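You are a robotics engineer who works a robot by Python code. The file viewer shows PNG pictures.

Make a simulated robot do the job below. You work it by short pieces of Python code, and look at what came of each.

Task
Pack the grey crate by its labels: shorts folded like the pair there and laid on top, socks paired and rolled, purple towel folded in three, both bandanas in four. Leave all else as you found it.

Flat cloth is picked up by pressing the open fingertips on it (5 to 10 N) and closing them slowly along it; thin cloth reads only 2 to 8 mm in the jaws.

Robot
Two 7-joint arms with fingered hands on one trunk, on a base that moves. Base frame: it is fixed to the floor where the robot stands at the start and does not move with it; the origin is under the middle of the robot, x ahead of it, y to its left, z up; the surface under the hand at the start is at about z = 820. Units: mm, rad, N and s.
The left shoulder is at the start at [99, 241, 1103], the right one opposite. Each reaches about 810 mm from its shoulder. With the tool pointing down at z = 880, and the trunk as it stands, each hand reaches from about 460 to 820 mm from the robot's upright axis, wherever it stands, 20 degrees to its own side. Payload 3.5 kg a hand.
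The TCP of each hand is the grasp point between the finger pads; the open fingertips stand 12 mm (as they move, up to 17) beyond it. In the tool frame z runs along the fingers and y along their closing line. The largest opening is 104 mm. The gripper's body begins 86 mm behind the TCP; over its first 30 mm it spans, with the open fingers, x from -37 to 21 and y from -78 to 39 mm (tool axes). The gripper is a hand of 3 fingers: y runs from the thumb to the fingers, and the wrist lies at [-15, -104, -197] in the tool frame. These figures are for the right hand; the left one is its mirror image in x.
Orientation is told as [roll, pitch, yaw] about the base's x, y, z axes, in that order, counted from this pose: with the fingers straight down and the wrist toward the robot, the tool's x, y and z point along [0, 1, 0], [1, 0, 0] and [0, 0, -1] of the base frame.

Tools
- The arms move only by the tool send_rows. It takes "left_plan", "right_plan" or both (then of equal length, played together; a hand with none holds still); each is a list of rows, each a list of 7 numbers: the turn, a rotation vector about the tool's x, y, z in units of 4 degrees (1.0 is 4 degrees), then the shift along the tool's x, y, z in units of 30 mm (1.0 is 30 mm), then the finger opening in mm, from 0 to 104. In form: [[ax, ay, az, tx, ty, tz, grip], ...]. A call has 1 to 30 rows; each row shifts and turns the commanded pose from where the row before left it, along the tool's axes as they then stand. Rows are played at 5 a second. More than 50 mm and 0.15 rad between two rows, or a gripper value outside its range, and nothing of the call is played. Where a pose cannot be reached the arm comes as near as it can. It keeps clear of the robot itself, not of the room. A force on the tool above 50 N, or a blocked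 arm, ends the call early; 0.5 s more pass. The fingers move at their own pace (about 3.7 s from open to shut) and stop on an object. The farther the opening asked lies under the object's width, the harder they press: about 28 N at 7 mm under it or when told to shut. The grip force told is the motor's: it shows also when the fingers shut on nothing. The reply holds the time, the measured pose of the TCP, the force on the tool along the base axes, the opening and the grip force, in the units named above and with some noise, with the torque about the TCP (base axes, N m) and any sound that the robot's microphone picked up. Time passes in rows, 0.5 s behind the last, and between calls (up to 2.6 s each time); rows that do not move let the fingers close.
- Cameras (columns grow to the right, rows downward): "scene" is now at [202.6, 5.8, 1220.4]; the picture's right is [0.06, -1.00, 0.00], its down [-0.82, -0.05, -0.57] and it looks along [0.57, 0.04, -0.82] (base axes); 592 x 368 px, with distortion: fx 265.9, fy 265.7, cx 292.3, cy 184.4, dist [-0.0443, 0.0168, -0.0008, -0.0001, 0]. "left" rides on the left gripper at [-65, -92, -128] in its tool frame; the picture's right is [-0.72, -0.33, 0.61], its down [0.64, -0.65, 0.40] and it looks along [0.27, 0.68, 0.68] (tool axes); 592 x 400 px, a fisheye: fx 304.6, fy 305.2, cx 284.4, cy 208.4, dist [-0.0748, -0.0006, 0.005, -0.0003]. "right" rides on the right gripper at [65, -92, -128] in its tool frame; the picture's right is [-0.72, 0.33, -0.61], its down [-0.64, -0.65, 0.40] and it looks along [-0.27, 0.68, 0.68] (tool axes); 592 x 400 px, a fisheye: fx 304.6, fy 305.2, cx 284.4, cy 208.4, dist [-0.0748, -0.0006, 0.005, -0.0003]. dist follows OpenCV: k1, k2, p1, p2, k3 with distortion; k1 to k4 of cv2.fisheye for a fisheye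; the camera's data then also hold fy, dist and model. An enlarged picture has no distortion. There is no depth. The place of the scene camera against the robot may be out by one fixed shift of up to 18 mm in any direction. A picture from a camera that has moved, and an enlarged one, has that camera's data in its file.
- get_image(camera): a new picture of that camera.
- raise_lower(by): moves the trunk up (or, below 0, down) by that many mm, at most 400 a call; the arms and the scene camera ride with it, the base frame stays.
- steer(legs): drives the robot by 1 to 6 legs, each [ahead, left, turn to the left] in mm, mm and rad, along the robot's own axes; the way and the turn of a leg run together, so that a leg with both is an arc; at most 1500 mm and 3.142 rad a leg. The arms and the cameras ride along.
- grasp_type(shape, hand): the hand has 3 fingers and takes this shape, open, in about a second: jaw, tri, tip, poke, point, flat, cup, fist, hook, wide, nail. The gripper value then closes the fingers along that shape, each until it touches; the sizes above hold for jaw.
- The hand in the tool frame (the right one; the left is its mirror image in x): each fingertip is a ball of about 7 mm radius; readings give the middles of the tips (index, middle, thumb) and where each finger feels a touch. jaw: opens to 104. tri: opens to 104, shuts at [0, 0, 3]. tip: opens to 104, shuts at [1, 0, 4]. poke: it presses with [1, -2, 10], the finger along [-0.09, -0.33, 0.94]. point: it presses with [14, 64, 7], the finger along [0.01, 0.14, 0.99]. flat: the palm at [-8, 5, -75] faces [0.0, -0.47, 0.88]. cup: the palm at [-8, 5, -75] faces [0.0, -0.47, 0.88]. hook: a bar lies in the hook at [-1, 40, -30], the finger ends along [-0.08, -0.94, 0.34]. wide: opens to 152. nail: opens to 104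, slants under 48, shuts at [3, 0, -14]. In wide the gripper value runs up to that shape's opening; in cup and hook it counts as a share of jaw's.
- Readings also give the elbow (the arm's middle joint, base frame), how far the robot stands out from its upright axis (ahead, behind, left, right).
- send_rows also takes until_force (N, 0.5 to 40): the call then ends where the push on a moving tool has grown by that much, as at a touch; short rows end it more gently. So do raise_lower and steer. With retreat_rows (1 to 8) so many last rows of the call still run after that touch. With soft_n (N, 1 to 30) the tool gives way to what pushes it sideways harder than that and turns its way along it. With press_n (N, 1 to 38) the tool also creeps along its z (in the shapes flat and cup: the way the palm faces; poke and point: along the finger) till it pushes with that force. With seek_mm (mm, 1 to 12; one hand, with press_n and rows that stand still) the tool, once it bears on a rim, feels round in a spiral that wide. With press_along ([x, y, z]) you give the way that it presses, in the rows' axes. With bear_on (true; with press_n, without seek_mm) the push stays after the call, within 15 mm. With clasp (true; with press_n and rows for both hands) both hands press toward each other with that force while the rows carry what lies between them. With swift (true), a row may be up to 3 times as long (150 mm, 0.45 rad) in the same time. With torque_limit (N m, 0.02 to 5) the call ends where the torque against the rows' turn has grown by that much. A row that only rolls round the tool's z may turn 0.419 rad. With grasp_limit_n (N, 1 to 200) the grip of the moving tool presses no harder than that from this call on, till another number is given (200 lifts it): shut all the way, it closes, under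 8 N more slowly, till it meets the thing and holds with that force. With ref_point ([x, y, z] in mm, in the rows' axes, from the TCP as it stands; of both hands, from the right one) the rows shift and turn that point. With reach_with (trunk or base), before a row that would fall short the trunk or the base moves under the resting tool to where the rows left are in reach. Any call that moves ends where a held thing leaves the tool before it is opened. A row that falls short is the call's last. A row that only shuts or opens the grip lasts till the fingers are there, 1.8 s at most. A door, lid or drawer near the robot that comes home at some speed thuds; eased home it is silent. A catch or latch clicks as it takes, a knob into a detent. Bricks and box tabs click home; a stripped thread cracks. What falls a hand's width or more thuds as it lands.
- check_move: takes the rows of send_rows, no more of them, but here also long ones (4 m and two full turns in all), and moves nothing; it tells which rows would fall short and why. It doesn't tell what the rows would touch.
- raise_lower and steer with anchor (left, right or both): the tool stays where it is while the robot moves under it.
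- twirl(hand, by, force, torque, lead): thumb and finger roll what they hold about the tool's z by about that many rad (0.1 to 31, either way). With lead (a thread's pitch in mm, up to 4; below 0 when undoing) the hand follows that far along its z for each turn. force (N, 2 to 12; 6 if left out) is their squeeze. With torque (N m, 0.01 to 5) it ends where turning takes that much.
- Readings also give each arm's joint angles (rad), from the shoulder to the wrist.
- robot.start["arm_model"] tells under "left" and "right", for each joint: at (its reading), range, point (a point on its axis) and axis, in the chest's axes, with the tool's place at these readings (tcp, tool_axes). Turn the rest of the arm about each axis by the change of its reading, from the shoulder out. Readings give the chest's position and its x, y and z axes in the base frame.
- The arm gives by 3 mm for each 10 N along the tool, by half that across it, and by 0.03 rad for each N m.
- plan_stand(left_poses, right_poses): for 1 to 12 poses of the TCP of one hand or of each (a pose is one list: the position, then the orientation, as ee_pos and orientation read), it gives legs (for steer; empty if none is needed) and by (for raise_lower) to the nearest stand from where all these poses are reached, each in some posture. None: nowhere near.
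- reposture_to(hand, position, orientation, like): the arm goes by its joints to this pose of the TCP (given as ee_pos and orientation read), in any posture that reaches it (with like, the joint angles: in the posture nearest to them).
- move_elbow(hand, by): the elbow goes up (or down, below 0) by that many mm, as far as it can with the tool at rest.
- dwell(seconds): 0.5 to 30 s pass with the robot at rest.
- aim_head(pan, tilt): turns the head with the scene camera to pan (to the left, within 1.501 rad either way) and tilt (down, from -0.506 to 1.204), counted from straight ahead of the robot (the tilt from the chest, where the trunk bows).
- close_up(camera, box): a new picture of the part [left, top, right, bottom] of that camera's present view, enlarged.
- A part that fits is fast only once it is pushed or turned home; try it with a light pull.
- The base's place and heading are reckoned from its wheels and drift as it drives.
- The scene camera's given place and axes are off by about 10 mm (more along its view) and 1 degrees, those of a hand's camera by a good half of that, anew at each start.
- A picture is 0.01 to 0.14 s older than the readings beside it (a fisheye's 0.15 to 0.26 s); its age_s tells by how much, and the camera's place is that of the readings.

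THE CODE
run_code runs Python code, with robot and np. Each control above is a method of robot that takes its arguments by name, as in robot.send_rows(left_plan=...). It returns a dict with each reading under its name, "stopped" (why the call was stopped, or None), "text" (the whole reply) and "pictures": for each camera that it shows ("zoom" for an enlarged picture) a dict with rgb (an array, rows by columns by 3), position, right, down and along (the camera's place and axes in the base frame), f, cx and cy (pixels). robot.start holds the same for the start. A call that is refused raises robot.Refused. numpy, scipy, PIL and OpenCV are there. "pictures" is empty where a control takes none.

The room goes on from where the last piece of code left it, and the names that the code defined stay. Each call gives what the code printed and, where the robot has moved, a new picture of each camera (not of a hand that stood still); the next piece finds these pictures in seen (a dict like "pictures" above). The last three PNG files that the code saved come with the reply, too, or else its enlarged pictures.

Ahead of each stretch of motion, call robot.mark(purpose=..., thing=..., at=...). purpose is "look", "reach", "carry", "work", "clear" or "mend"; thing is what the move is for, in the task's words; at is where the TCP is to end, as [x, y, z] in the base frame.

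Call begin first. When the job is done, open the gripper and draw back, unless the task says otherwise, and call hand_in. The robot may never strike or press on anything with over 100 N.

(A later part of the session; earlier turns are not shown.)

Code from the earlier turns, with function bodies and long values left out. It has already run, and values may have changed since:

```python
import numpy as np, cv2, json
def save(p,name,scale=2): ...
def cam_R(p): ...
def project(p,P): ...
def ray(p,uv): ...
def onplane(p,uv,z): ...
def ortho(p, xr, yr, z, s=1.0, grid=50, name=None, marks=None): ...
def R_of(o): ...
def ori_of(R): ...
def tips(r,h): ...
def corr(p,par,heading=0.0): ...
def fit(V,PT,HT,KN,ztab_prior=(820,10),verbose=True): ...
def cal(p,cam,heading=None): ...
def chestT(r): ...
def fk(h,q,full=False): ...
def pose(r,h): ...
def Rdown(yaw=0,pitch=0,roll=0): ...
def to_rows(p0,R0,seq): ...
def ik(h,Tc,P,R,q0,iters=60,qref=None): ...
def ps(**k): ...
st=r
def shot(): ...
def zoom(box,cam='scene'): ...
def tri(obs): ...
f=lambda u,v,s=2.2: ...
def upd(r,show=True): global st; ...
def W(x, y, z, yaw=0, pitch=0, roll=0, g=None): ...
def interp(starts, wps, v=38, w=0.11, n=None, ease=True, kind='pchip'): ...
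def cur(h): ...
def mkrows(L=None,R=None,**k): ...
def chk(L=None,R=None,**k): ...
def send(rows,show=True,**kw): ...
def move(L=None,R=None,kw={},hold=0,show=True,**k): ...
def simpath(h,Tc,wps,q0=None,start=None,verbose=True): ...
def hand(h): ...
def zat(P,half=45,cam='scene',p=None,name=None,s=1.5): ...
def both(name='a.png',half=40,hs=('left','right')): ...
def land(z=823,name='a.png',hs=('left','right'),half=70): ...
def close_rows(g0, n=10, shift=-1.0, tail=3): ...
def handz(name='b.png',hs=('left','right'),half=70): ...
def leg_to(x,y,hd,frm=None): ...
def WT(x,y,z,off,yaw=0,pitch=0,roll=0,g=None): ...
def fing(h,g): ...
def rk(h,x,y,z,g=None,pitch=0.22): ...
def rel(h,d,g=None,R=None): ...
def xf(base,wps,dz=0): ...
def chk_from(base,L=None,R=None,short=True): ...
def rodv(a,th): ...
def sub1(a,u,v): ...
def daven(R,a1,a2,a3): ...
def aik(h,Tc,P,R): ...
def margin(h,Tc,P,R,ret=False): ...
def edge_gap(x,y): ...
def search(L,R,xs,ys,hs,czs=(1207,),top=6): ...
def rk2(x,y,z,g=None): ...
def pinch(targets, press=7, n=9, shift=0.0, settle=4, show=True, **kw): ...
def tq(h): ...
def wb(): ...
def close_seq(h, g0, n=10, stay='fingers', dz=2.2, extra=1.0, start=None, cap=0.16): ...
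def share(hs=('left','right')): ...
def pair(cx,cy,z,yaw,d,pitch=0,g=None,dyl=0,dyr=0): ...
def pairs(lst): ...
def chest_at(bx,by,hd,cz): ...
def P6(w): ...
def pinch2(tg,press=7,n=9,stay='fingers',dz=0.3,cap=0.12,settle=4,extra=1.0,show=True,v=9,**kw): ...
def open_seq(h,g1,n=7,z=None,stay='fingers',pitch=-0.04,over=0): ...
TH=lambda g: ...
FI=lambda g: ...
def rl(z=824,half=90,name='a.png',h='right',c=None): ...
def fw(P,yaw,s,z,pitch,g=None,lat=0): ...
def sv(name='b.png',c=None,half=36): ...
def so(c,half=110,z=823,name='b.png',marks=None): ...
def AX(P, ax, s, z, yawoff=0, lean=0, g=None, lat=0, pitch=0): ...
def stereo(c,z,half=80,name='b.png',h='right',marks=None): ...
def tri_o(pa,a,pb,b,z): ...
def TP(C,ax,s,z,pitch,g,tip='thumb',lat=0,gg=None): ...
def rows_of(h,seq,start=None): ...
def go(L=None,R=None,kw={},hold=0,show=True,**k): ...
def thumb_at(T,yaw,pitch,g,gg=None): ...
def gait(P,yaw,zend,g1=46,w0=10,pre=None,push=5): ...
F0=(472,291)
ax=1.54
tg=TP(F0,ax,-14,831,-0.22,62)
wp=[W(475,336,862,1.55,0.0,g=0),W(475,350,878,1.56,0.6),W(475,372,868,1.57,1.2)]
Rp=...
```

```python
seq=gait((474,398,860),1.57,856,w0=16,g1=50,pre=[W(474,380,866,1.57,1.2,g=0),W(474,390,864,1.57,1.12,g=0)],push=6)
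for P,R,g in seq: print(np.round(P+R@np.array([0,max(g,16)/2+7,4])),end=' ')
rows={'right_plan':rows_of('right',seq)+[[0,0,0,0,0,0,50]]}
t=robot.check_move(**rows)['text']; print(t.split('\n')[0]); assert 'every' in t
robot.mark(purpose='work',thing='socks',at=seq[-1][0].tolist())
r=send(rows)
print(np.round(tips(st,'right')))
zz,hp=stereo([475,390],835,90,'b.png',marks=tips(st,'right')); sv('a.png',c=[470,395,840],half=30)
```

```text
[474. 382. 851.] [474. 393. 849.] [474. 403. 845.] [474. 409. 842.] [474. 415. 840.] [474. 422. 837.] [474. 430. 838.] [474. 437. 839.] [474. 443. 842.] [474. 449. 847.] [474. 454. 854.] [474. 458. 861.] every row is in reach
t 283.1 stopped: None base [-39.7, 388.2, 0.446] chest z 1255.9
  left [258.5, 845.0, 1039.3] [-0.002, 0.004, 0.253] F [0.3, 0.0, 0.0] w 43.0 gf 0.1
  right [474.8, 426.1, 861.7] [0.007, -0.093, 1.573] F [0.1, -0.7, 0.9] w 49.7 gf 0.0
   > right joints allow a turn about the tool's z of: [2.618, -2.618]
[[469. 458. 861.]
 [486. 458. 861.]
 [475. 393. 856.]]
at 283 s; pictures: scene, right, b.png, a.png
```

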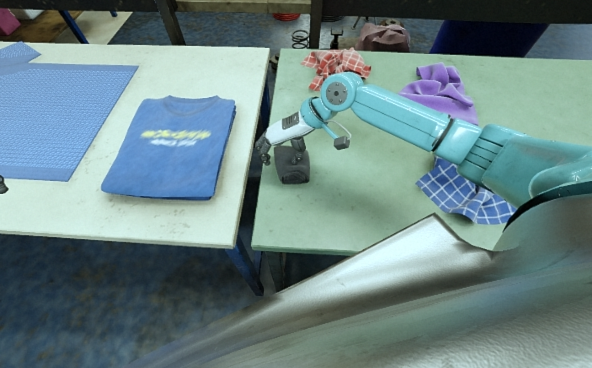

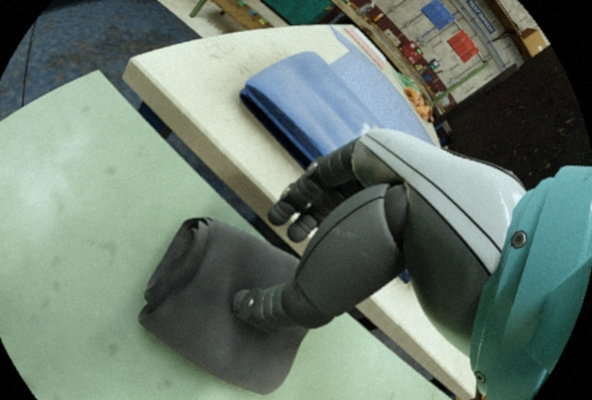

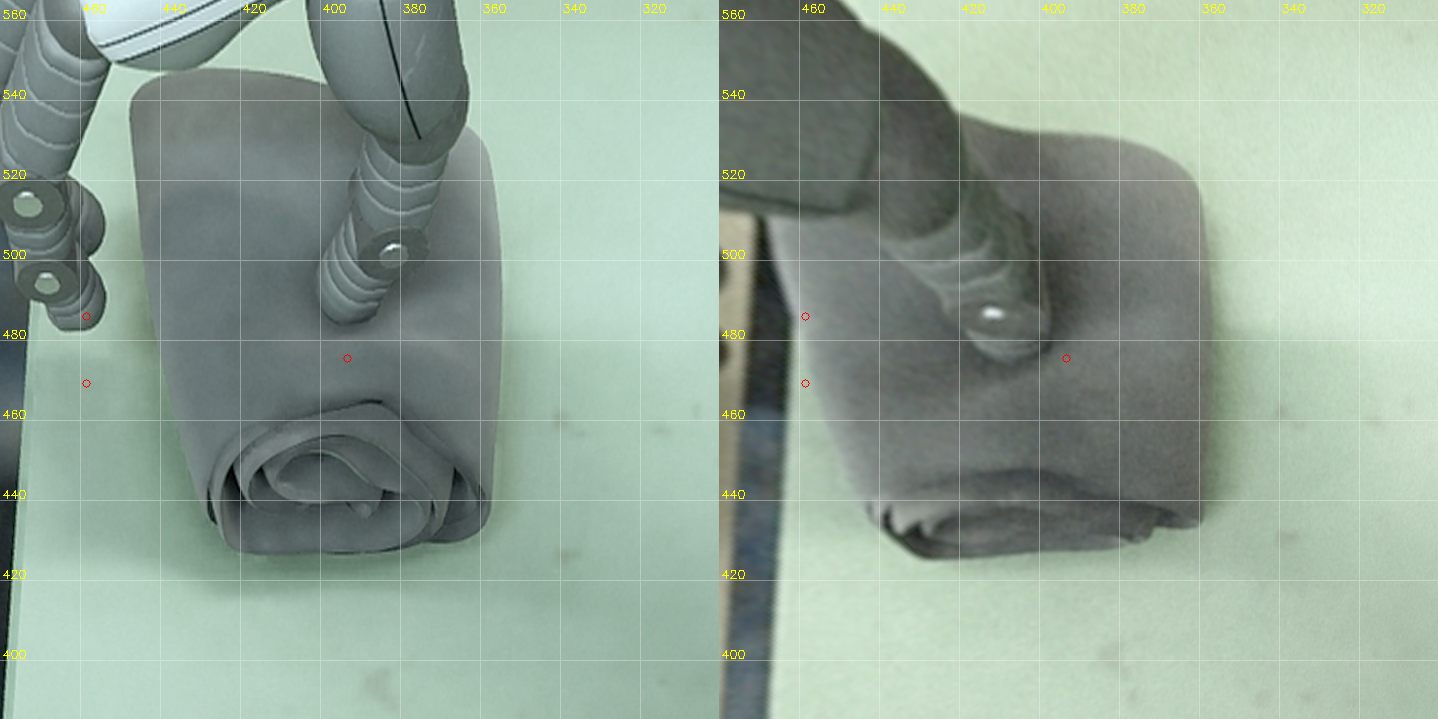

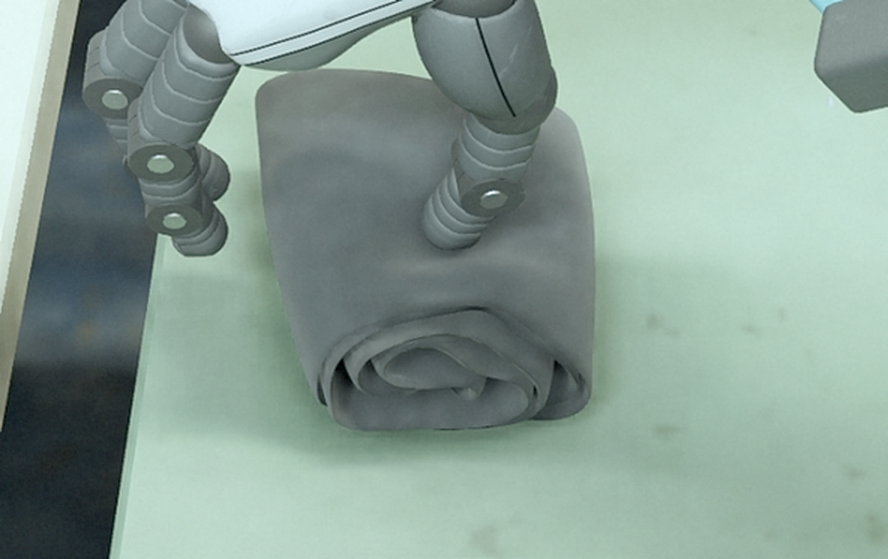

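```python
wp=[TP((475,393),1.57,1,878,-0.08,56),W(476,412,902,1.58,-0.08,g=78),W(477,398,892,1.6,-0.08,g=98)]
robot.mark(purpose='reach',thing='socks',at=wp[-1][0].tolist())
r=go(R=wp,v=14,hold=2)
print(np.round(tips(st,'right')))
zz,hp=stereo([475,390],835,90,'b.png',marks=tips(st,'right')); sv('a.png',c=[470,395,840],half=30)
```

```text
6 rows: every row is in reach
t 285.4 stopped: None base [-39.7, 388.2, 0.446] chest z 1255.9
  left [258.6, 845.1, 1039.3] [-0.002, 0.004, 0.253] F [0.3, 0.0, -0.3] w 43.0 gf 0.2
  right [476.4, 398.2, 891.6] [-0.009, -0.084, 1.595] F [0.2, -0.3, -0.4] w 95.9 gf 0.0
   > right joints allow a turn about the tool's z of: [2.618, -2.618]
[[469. 453. 894.]
 [486. 455. 893.]
 [477. 341. 885.]]
at 285 s; pictures: scene, right, b.png, a.png
```

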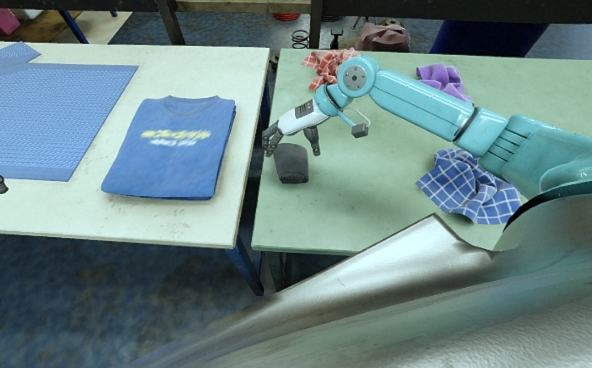

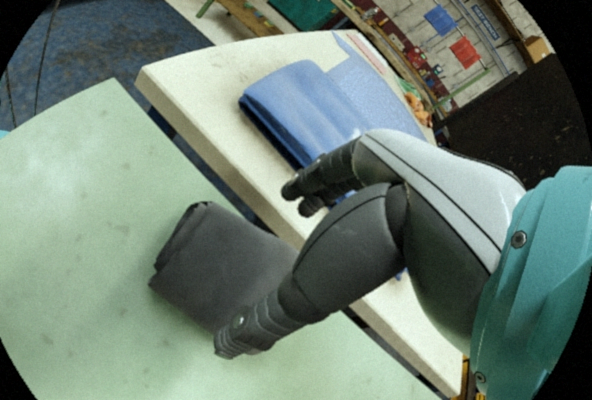

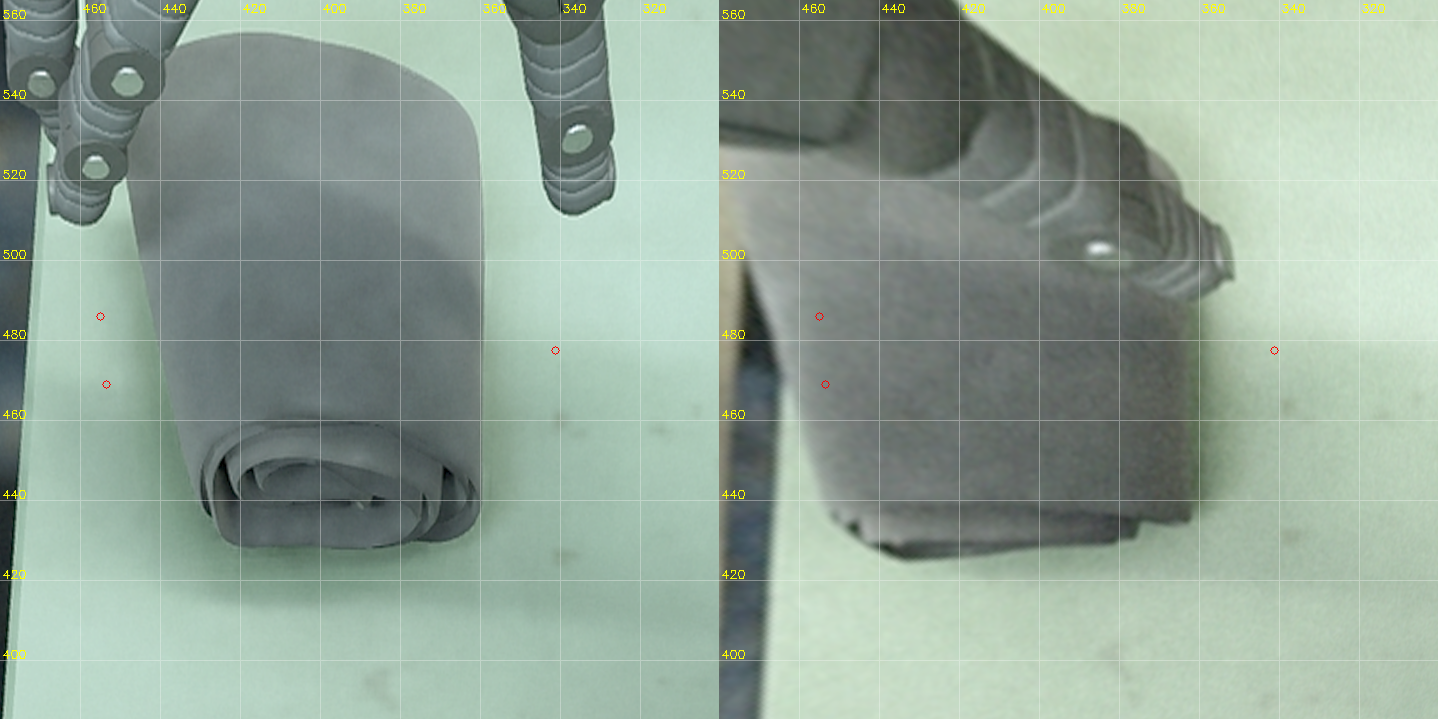

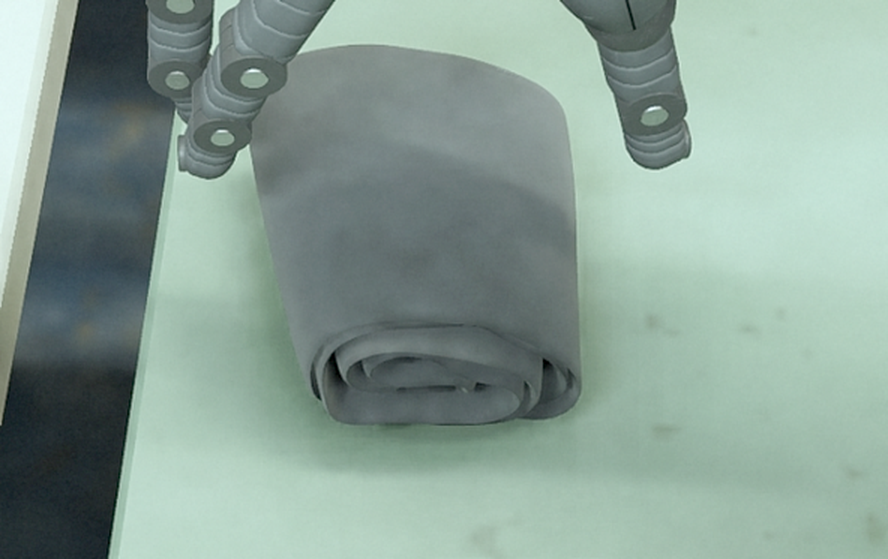

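```python
yaw=1.64
robot.mark(purpose='reach',thing='socks',at=[478,400,837])
r=go(R=[W(478,400,860,yaw,-0.04,g=98),W(478,400,838,yaw,-0.03,g=96)],v=18,show=False)
rows=[[0,0,0,0,0,0,g] for g in np.linspace(90,38,10)]+[[0,0,0,0,0,0,38]]
r=send({'right_plan':rows},grasp_limit_n=10)
print(np.round(tips(st,'right')))
sv('c.png',c=[470,395,840],half=30)
```

```text
4 rows: every row is in reach
t 291.0 stopped: None base [-39.7, 388.2, 0.446] chest z 1255.9
  left [258.5, 845.1, 1039.3] [-0.002, 0.004, 0.253] F [0.3, 0.1, -0.5] w 43.0 gf 0.1
  right [477.5, 399.9, 838.4] [0.003, -0.035, 1.641] F [-0.1, -0.5, 0.9] w 31.8 gf 1.6
   > right joints allow a turn about the tool's z of: [2.967, -2.443]
[[470. 421. 835.]
 [487. 424. 837.]
 [479. 378. 836.]]
at 291 s; pictures: scene, right, c.png
```

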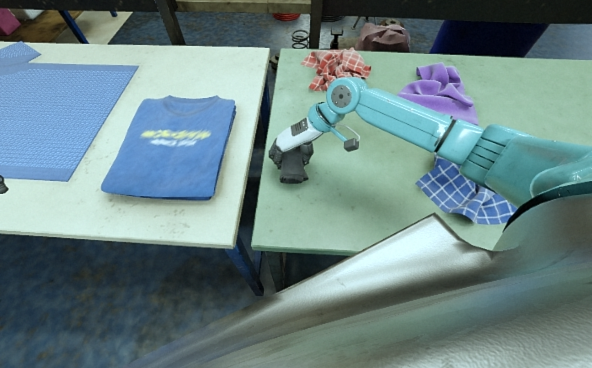

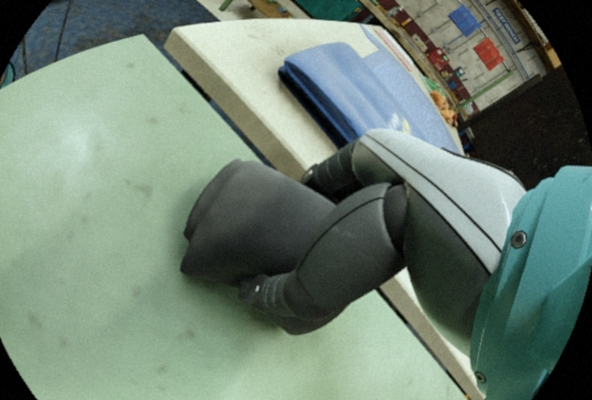

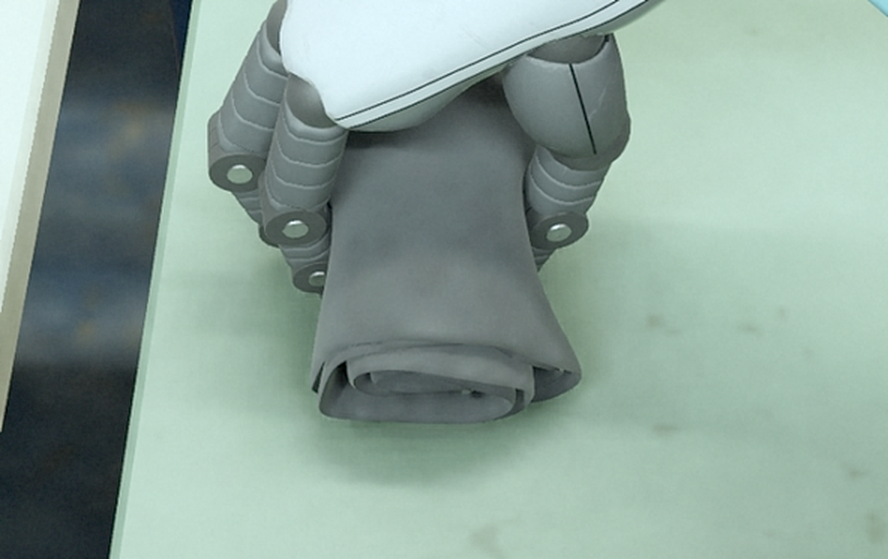

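```python
wp=[W(482,396,880,1.6,0,g=38),W(520,385,965,1.1,0),W(590,410,995,0.5,0)]
robot.mark(purpose='carry',thing='socks',at=[700,-1195,842])
r=go(R=wp,w=0.13,v=30)
sv('a.png',c=[590,410,990],half=50)
```

```text
11 rows: every row is in reach
t 294.0 stopped: None base [-39.7, 388.2, 0.446] chest z 1255.9
  left [258.7, 845.1, 1039.2] [-0.002, 0.004, 0.251] F [0.1, -0.1, -0.3] w 43.0 gf 0.0
  right [590.9, 411.1, 994.5] [-0.002, 0.005, 0.503] F [-0.3, -1.0, -1.0] w 28.7 gf 0.4
   > right joints allow a turn about the tool's z of: [1.047, -1.745]
at 294 s; pictures: scene, right, a.png
```

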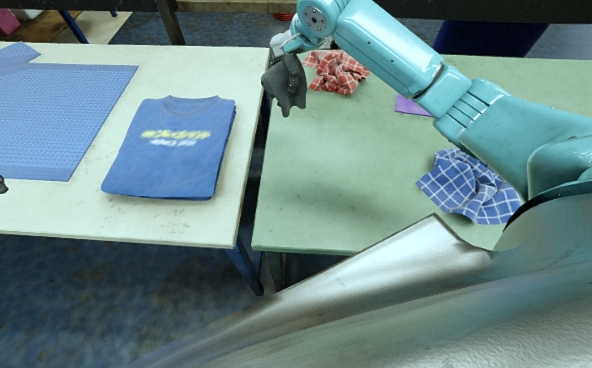

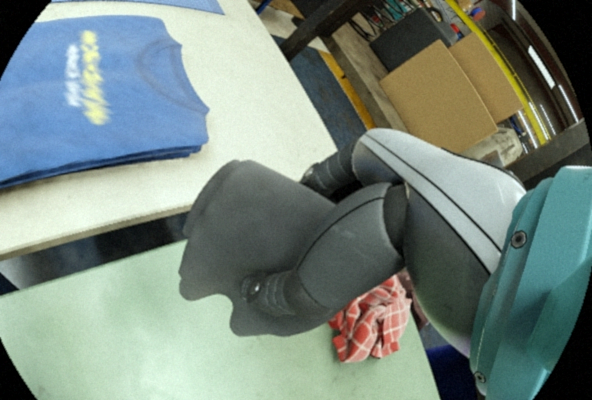

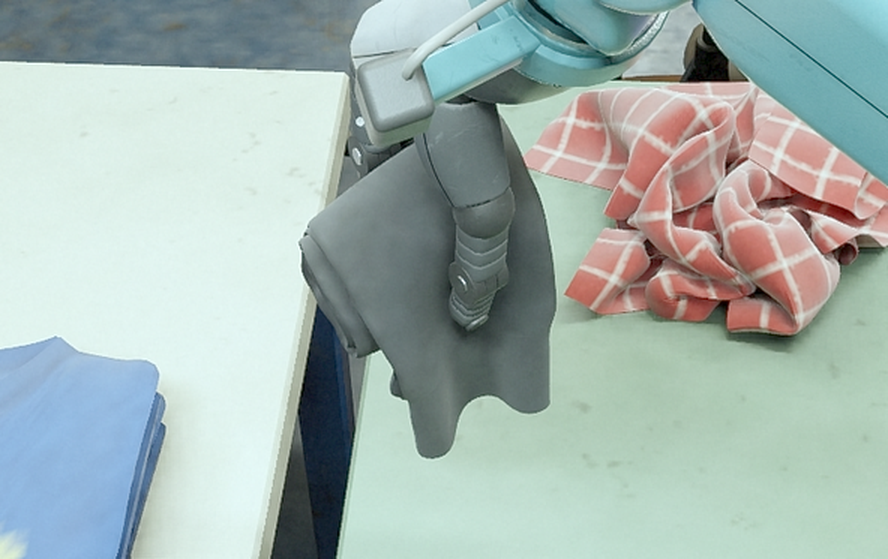

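```python
robot.mark(purpose='carry',thing='socks',at=[700,-1195,842])
b1=(-10,40,-0.06); b2=(40,-915,-0.06)
r=upd(robot.steer(legs=[leg_to(*b1),leg_to(*b2,frm=b1)]))
p=shot(); save(p,'a.png',2)
```

```text
t 301.5 stopped: None base [22.5, -919.1, -0.09] chest z 1255.9
  left [506.2, -682.3, 1039.3] [-0.002, 0.004, -0.285] F [0.2, -0.6, -0.1] w 43.0 gf 0.0
  right [569.4, -1224.6, 994.9] [-0.007, 0.007, -0.038] F [0.7, -0.4, -0.4] w 28.7 gf 0.2
at 302 s; pictures: scene, right, left, a.png
```

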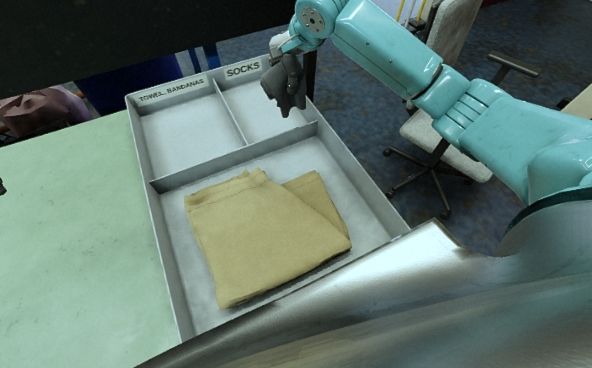

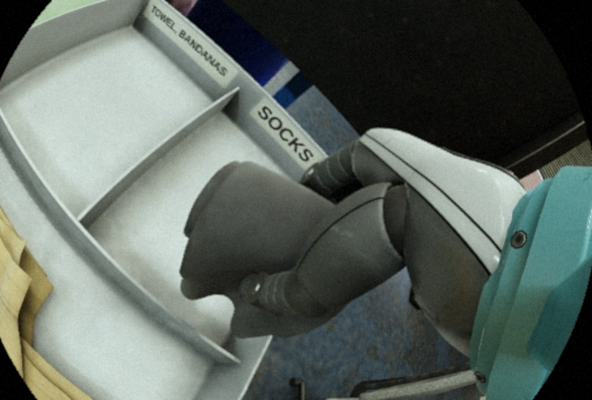

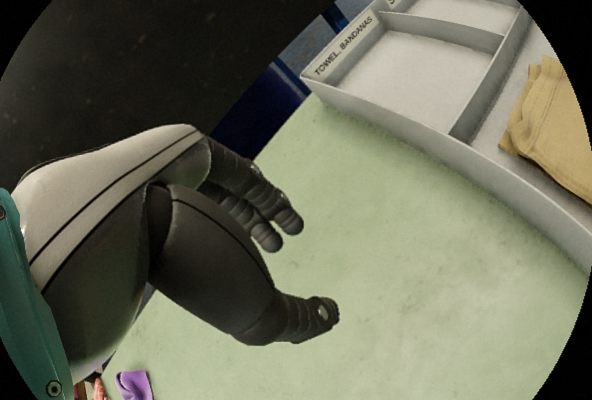

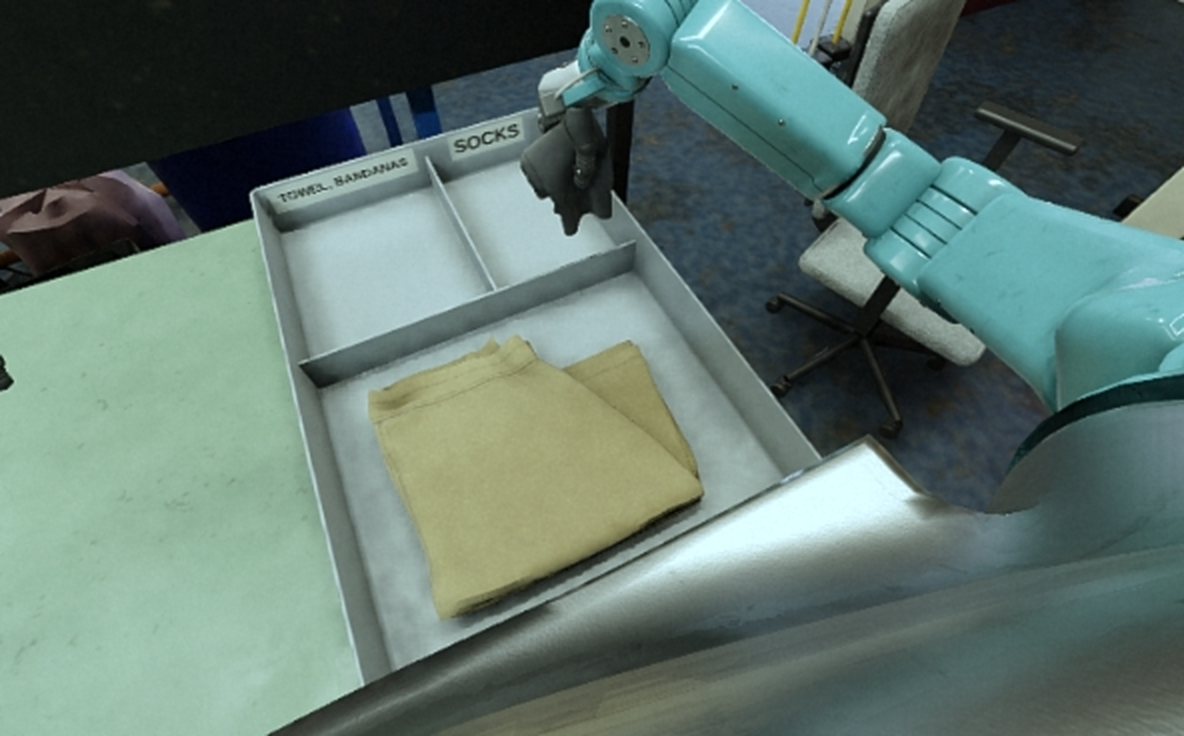

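```python
p=shot(); hr=hand('right')
a=ortho(p,(480,940),(-1360,-800),880,1.3,grid=50,name='a.png'); b=ortho(hr,(480,940),(-1360,-800),880,1.3,grid=50,name='b.png')
save(np.hstack([a,b]),'a.png',1)
a=ortho(p,(480,940),(-1360,-800),823,1.3,grid=50,name='b.png'); b=ortho(hr,(480,940),(-1360,-800),823,1.3,grid=50,name='b.png')
save(np.hstack([a,b]),'b.png',1)
```

```text
at 305 s; pictures: a.png, b.png
```

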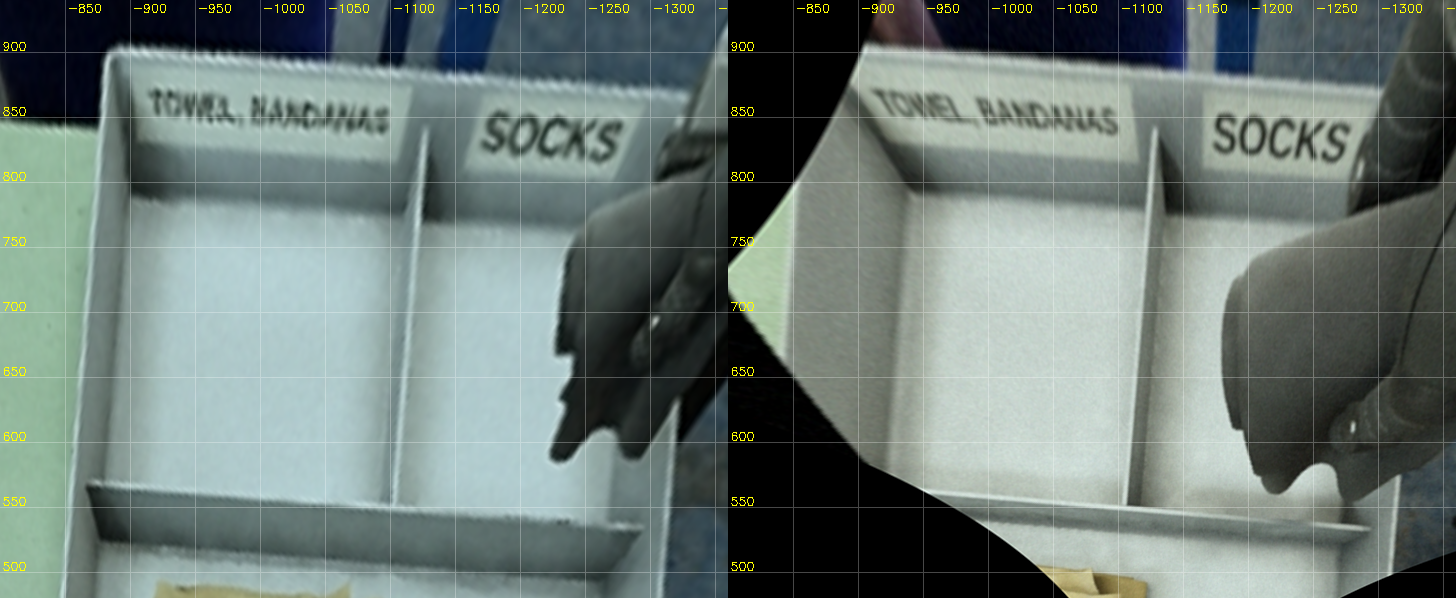

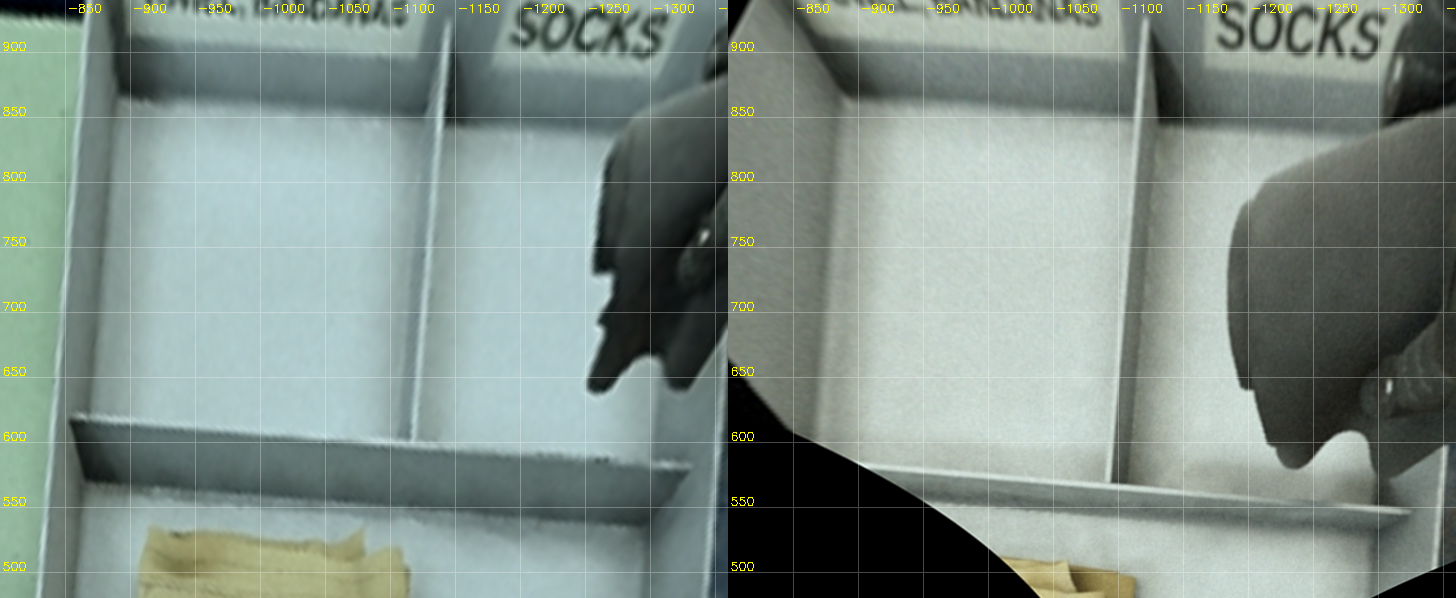

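```python
yaw=-0.08; cy=lambda x:-1199-(x-543)*0.08
wp=[W(660,cy(660),975,yaw,-0.05),W(722,cy(722),905,yaw,-0.1),W(722,cy(722),874,yaw,-0.05),W(690,cy(690),858,yaw,0.12),W(645,cy(645),846,yaw,0.32)]
robot.mark(purpose='carry',thing='socks',at=wp[-1][0].tolist())
r=go(R=wp,w=0.1,v=24,hold=1)
print(np.round(tips(st,'right')))
rl(835,100,'b.png',c=[650,-1205]); sv('a.png',c=[650,-1205,850],half=30)
```

```text
14 rows: right hand would fall short: row 10 (row 10: the arm is stretched; short by 12.0 mm and 0.035 rad; the last pose is in reach with the trunk moved by -100.0 mm; with reach_with the robot looks for a place from which the rows are in reach)
Traceback (most recent call last):
  File "code117", line 4, in <module>
    r=go(R=wp,w=0.1,v=24,hold=1)
  File "code91", line 3, in go
    if 'every' not in t: raise RuntimeError('not in reach')
                         ^^^^^^^^^^^^^^^^^^^^^^^^^^^^^^^^^^
RuntimeError: not in reach
at 305 s; pictures: scene
```

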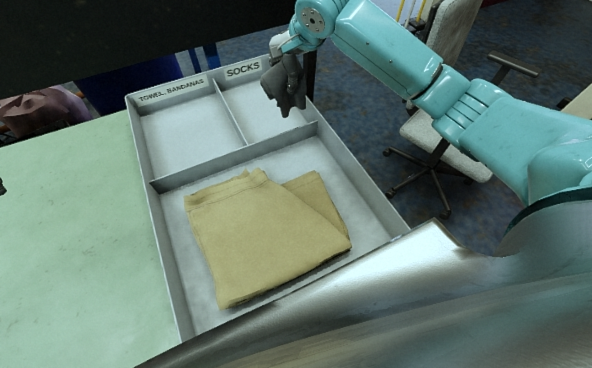

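```python
Tc=chest_at(*st['robot x, y, heading'],1256)
wp=[W(650,cy(650),975,yaw,-0.05),W(700,cy(700),905,yaw,-0.12),W(700,cy(700),874,yaw,-0.1),W(665,cy(665),858,yaw,0.04),W(622,cy(622),845,yaw,0.18)]
print([round(float(margin('right',Tc,P,R)),2) for P,R,g in wp+[W(622,cy(622),850,yaw,0.18),W(622,cy(622),850,yaw,0.3)]])
t=chk(R=wp,w=0.1,v=24)
```

```text
[0.92, 0.37, 0.25, 0.32, 0.45, 0.46, 0.24]
13 rows: every row is in reach
at 305 s; pictures: scene
```

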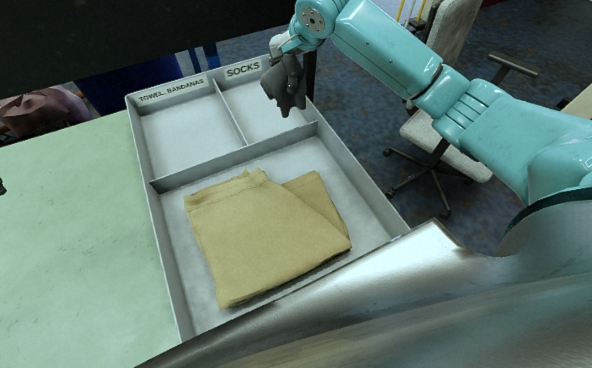

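```python
robot.mark(purpose='carry',thing='socks',at=wp[-1][0].tolist())
r=go(R=wp,w=0.1,v=22,hold=1)
print(np.round(tips(st,'right')))
rl(835,100,'b.png',c=[630,-1205]); sv('a.png',c=[630,-1205,850],half=30)
```

```text
14 rows: every row is in reach
t 308.1 stopped: None base [22.6, -919.3, -0.09] chest z 1255.9
  left [506.4, -682.9, 1039.3] [-0.002, 0.004, -0.285] F [0.3, -0.5, -0.6] w 43.0 gf 0.1
  right [622.0, -1205.8, 845.6] [0.002, 0.175, -0.077] F [1.4, -0.5, 0.3] w 28.7 gf 0.4
   > right joints allow a turn about the tool's z of: [0.873, -0.698]
[[  643. -1202.   838.]
 [  642. -1218.   838.]
 [  600. -1205.   847.]]
at 309 s; pictures: scene, right, b.png, a.png
```

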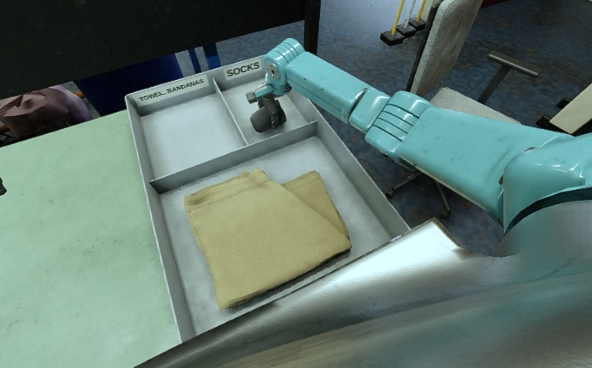

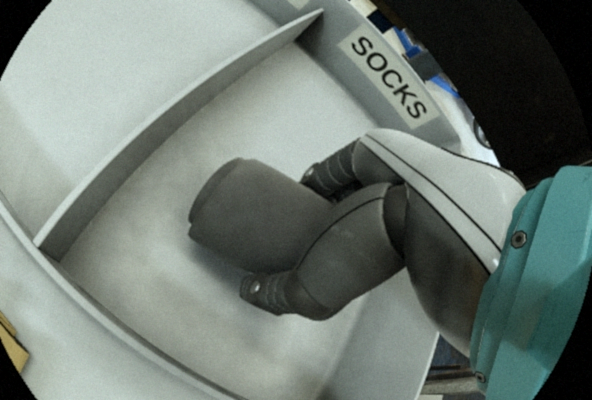

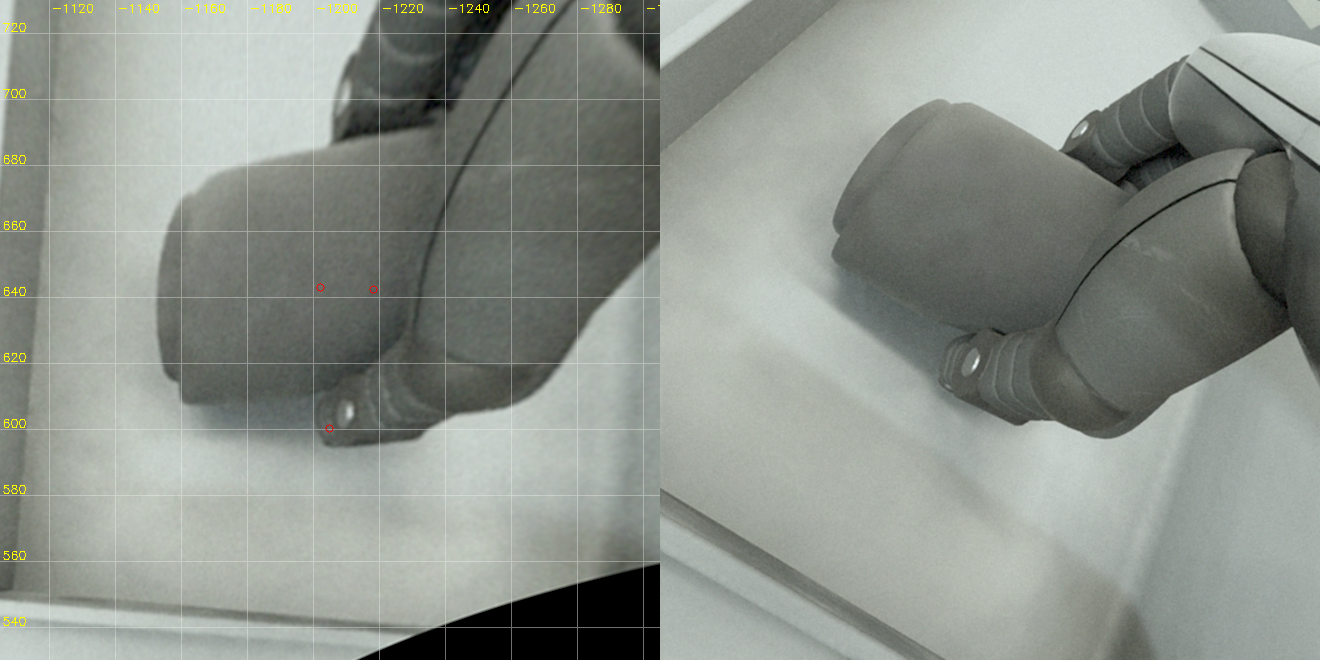

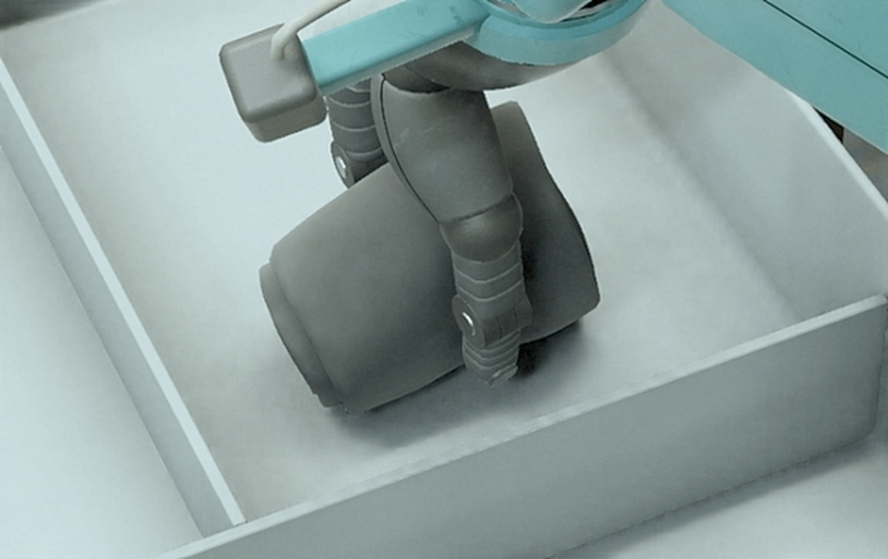

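```python
seq=[W(622+2*a,-1205.5,842.5+1.5*a,yaw,0.175-0.08*a,g=38+58*a) for a in np.linspace(0.1,1,10)]
seq+=[seq[-1]]+[W(625,-1205.5,z,yaw,0.08,g=98) for z in(856,878,905,930,945)]
robot.mark(purpose='clear',thing='socks',at=seq[-1][0].tolist())
r=send({'right_plan':rows_of('right',seq)},grasp_limit_n=200)
rl(845,100,'b.png',c=[630,-1205]); sv('a.png',c=[630,-1205,850],half=26)
```

```text
t 312.4 stopped: None base [22.6, -919.3, -0.09] chest z 1256.1
  left [506.4, -683.0, 1039.3] [-0.002, 0.004, -0.285] F [0.0, -0.1, -0.2] w 43.0 gf 0.0
  right [625.4, -1206.2, 944.8] [-0.005, 0.085, -0.085] F [0.3, -0.2, 0.0] w 97.6 gf 0.1
   > right joints allow a turn about the tool's z of: [1.396, -1.047]
at 312 s; pictures: scene, right, b.png, a.png
```

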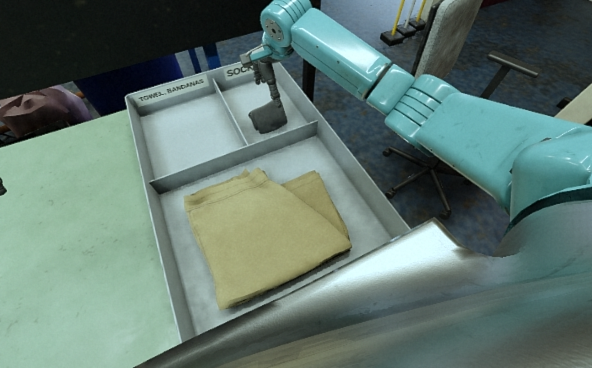

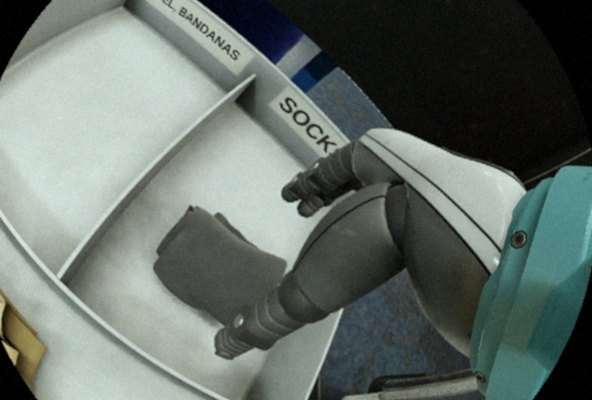

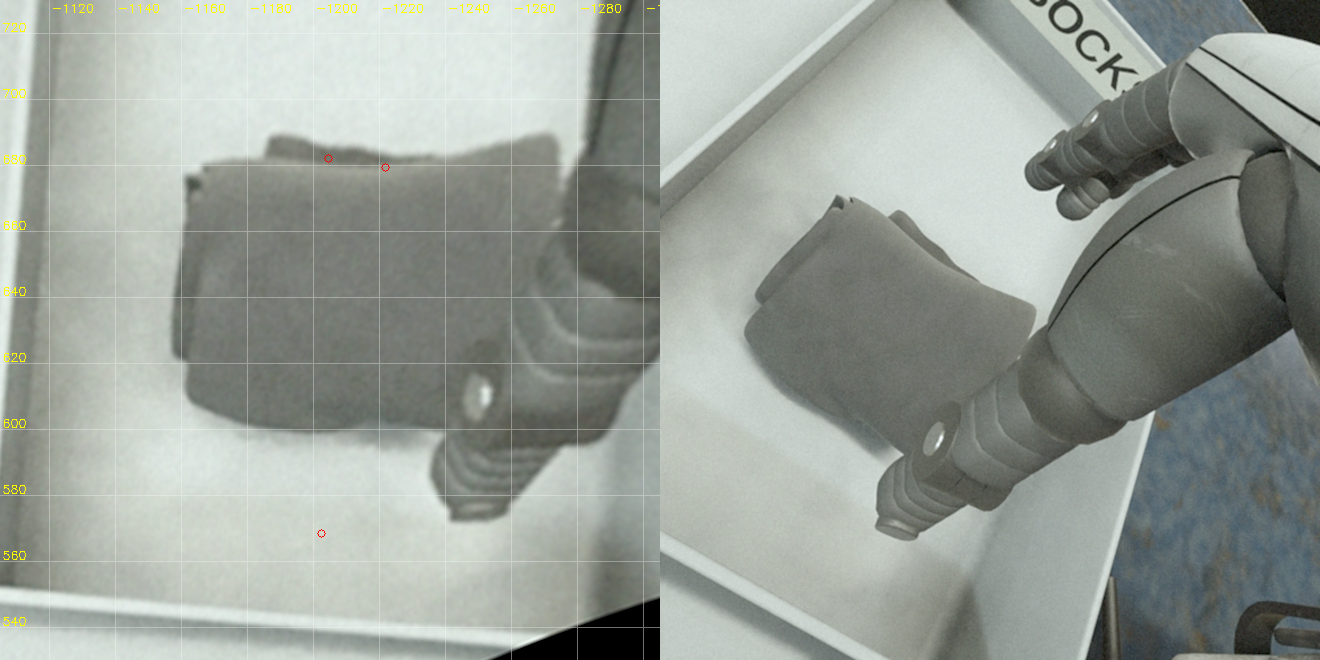

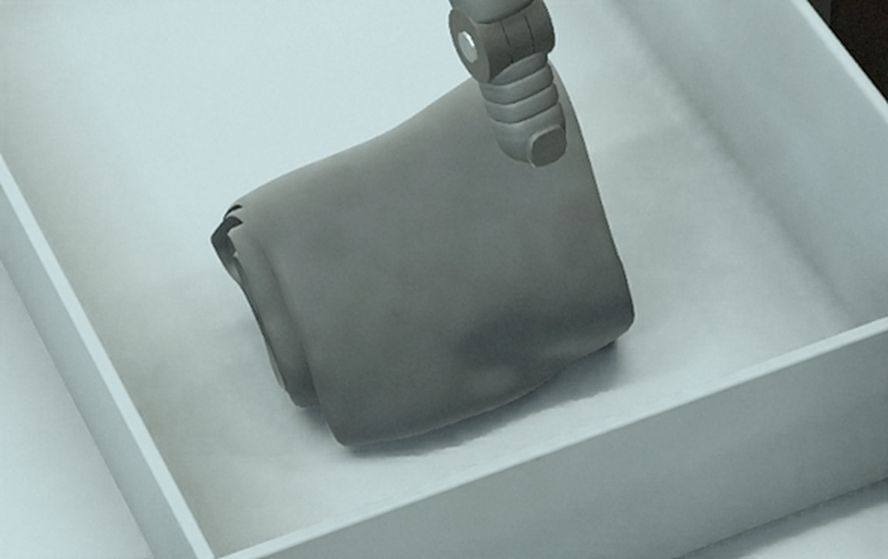

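```python
robot.mark(purpose='reach',thing='purple towel',at=[650,-40,900])
r=upd(robot.steer(legs=[leg_to(50,-60,-0.1)]))
r=upd(robot.aim_head(pan=0.0,tilt=0.92),False)
p=shot(); save(p,'a.png',2)
ortho(p,(200,1080),(-700,480),824,1.1,grid=50,name='b.png')
z=zat([770,-40,835],48,name='c.png')
```

```text
t 317.1 stopped: None base [39.7, -51.6, -0.097] chest z 1256.1
  left [527.9, 178.9, 1039.4] [-0.002, 0.003, -0.293] F [0.4, -0.3, -0.3] w 43.0 gf 0.0
  right [642.9, -344.7, 944.2] [-0.003, 0.086, -0.094] F [0.3, -0.3, 0.4] w 97.6 gf 0.1
at 318 s; pictures: scene, right, left, a.png, b.png, c.png
```

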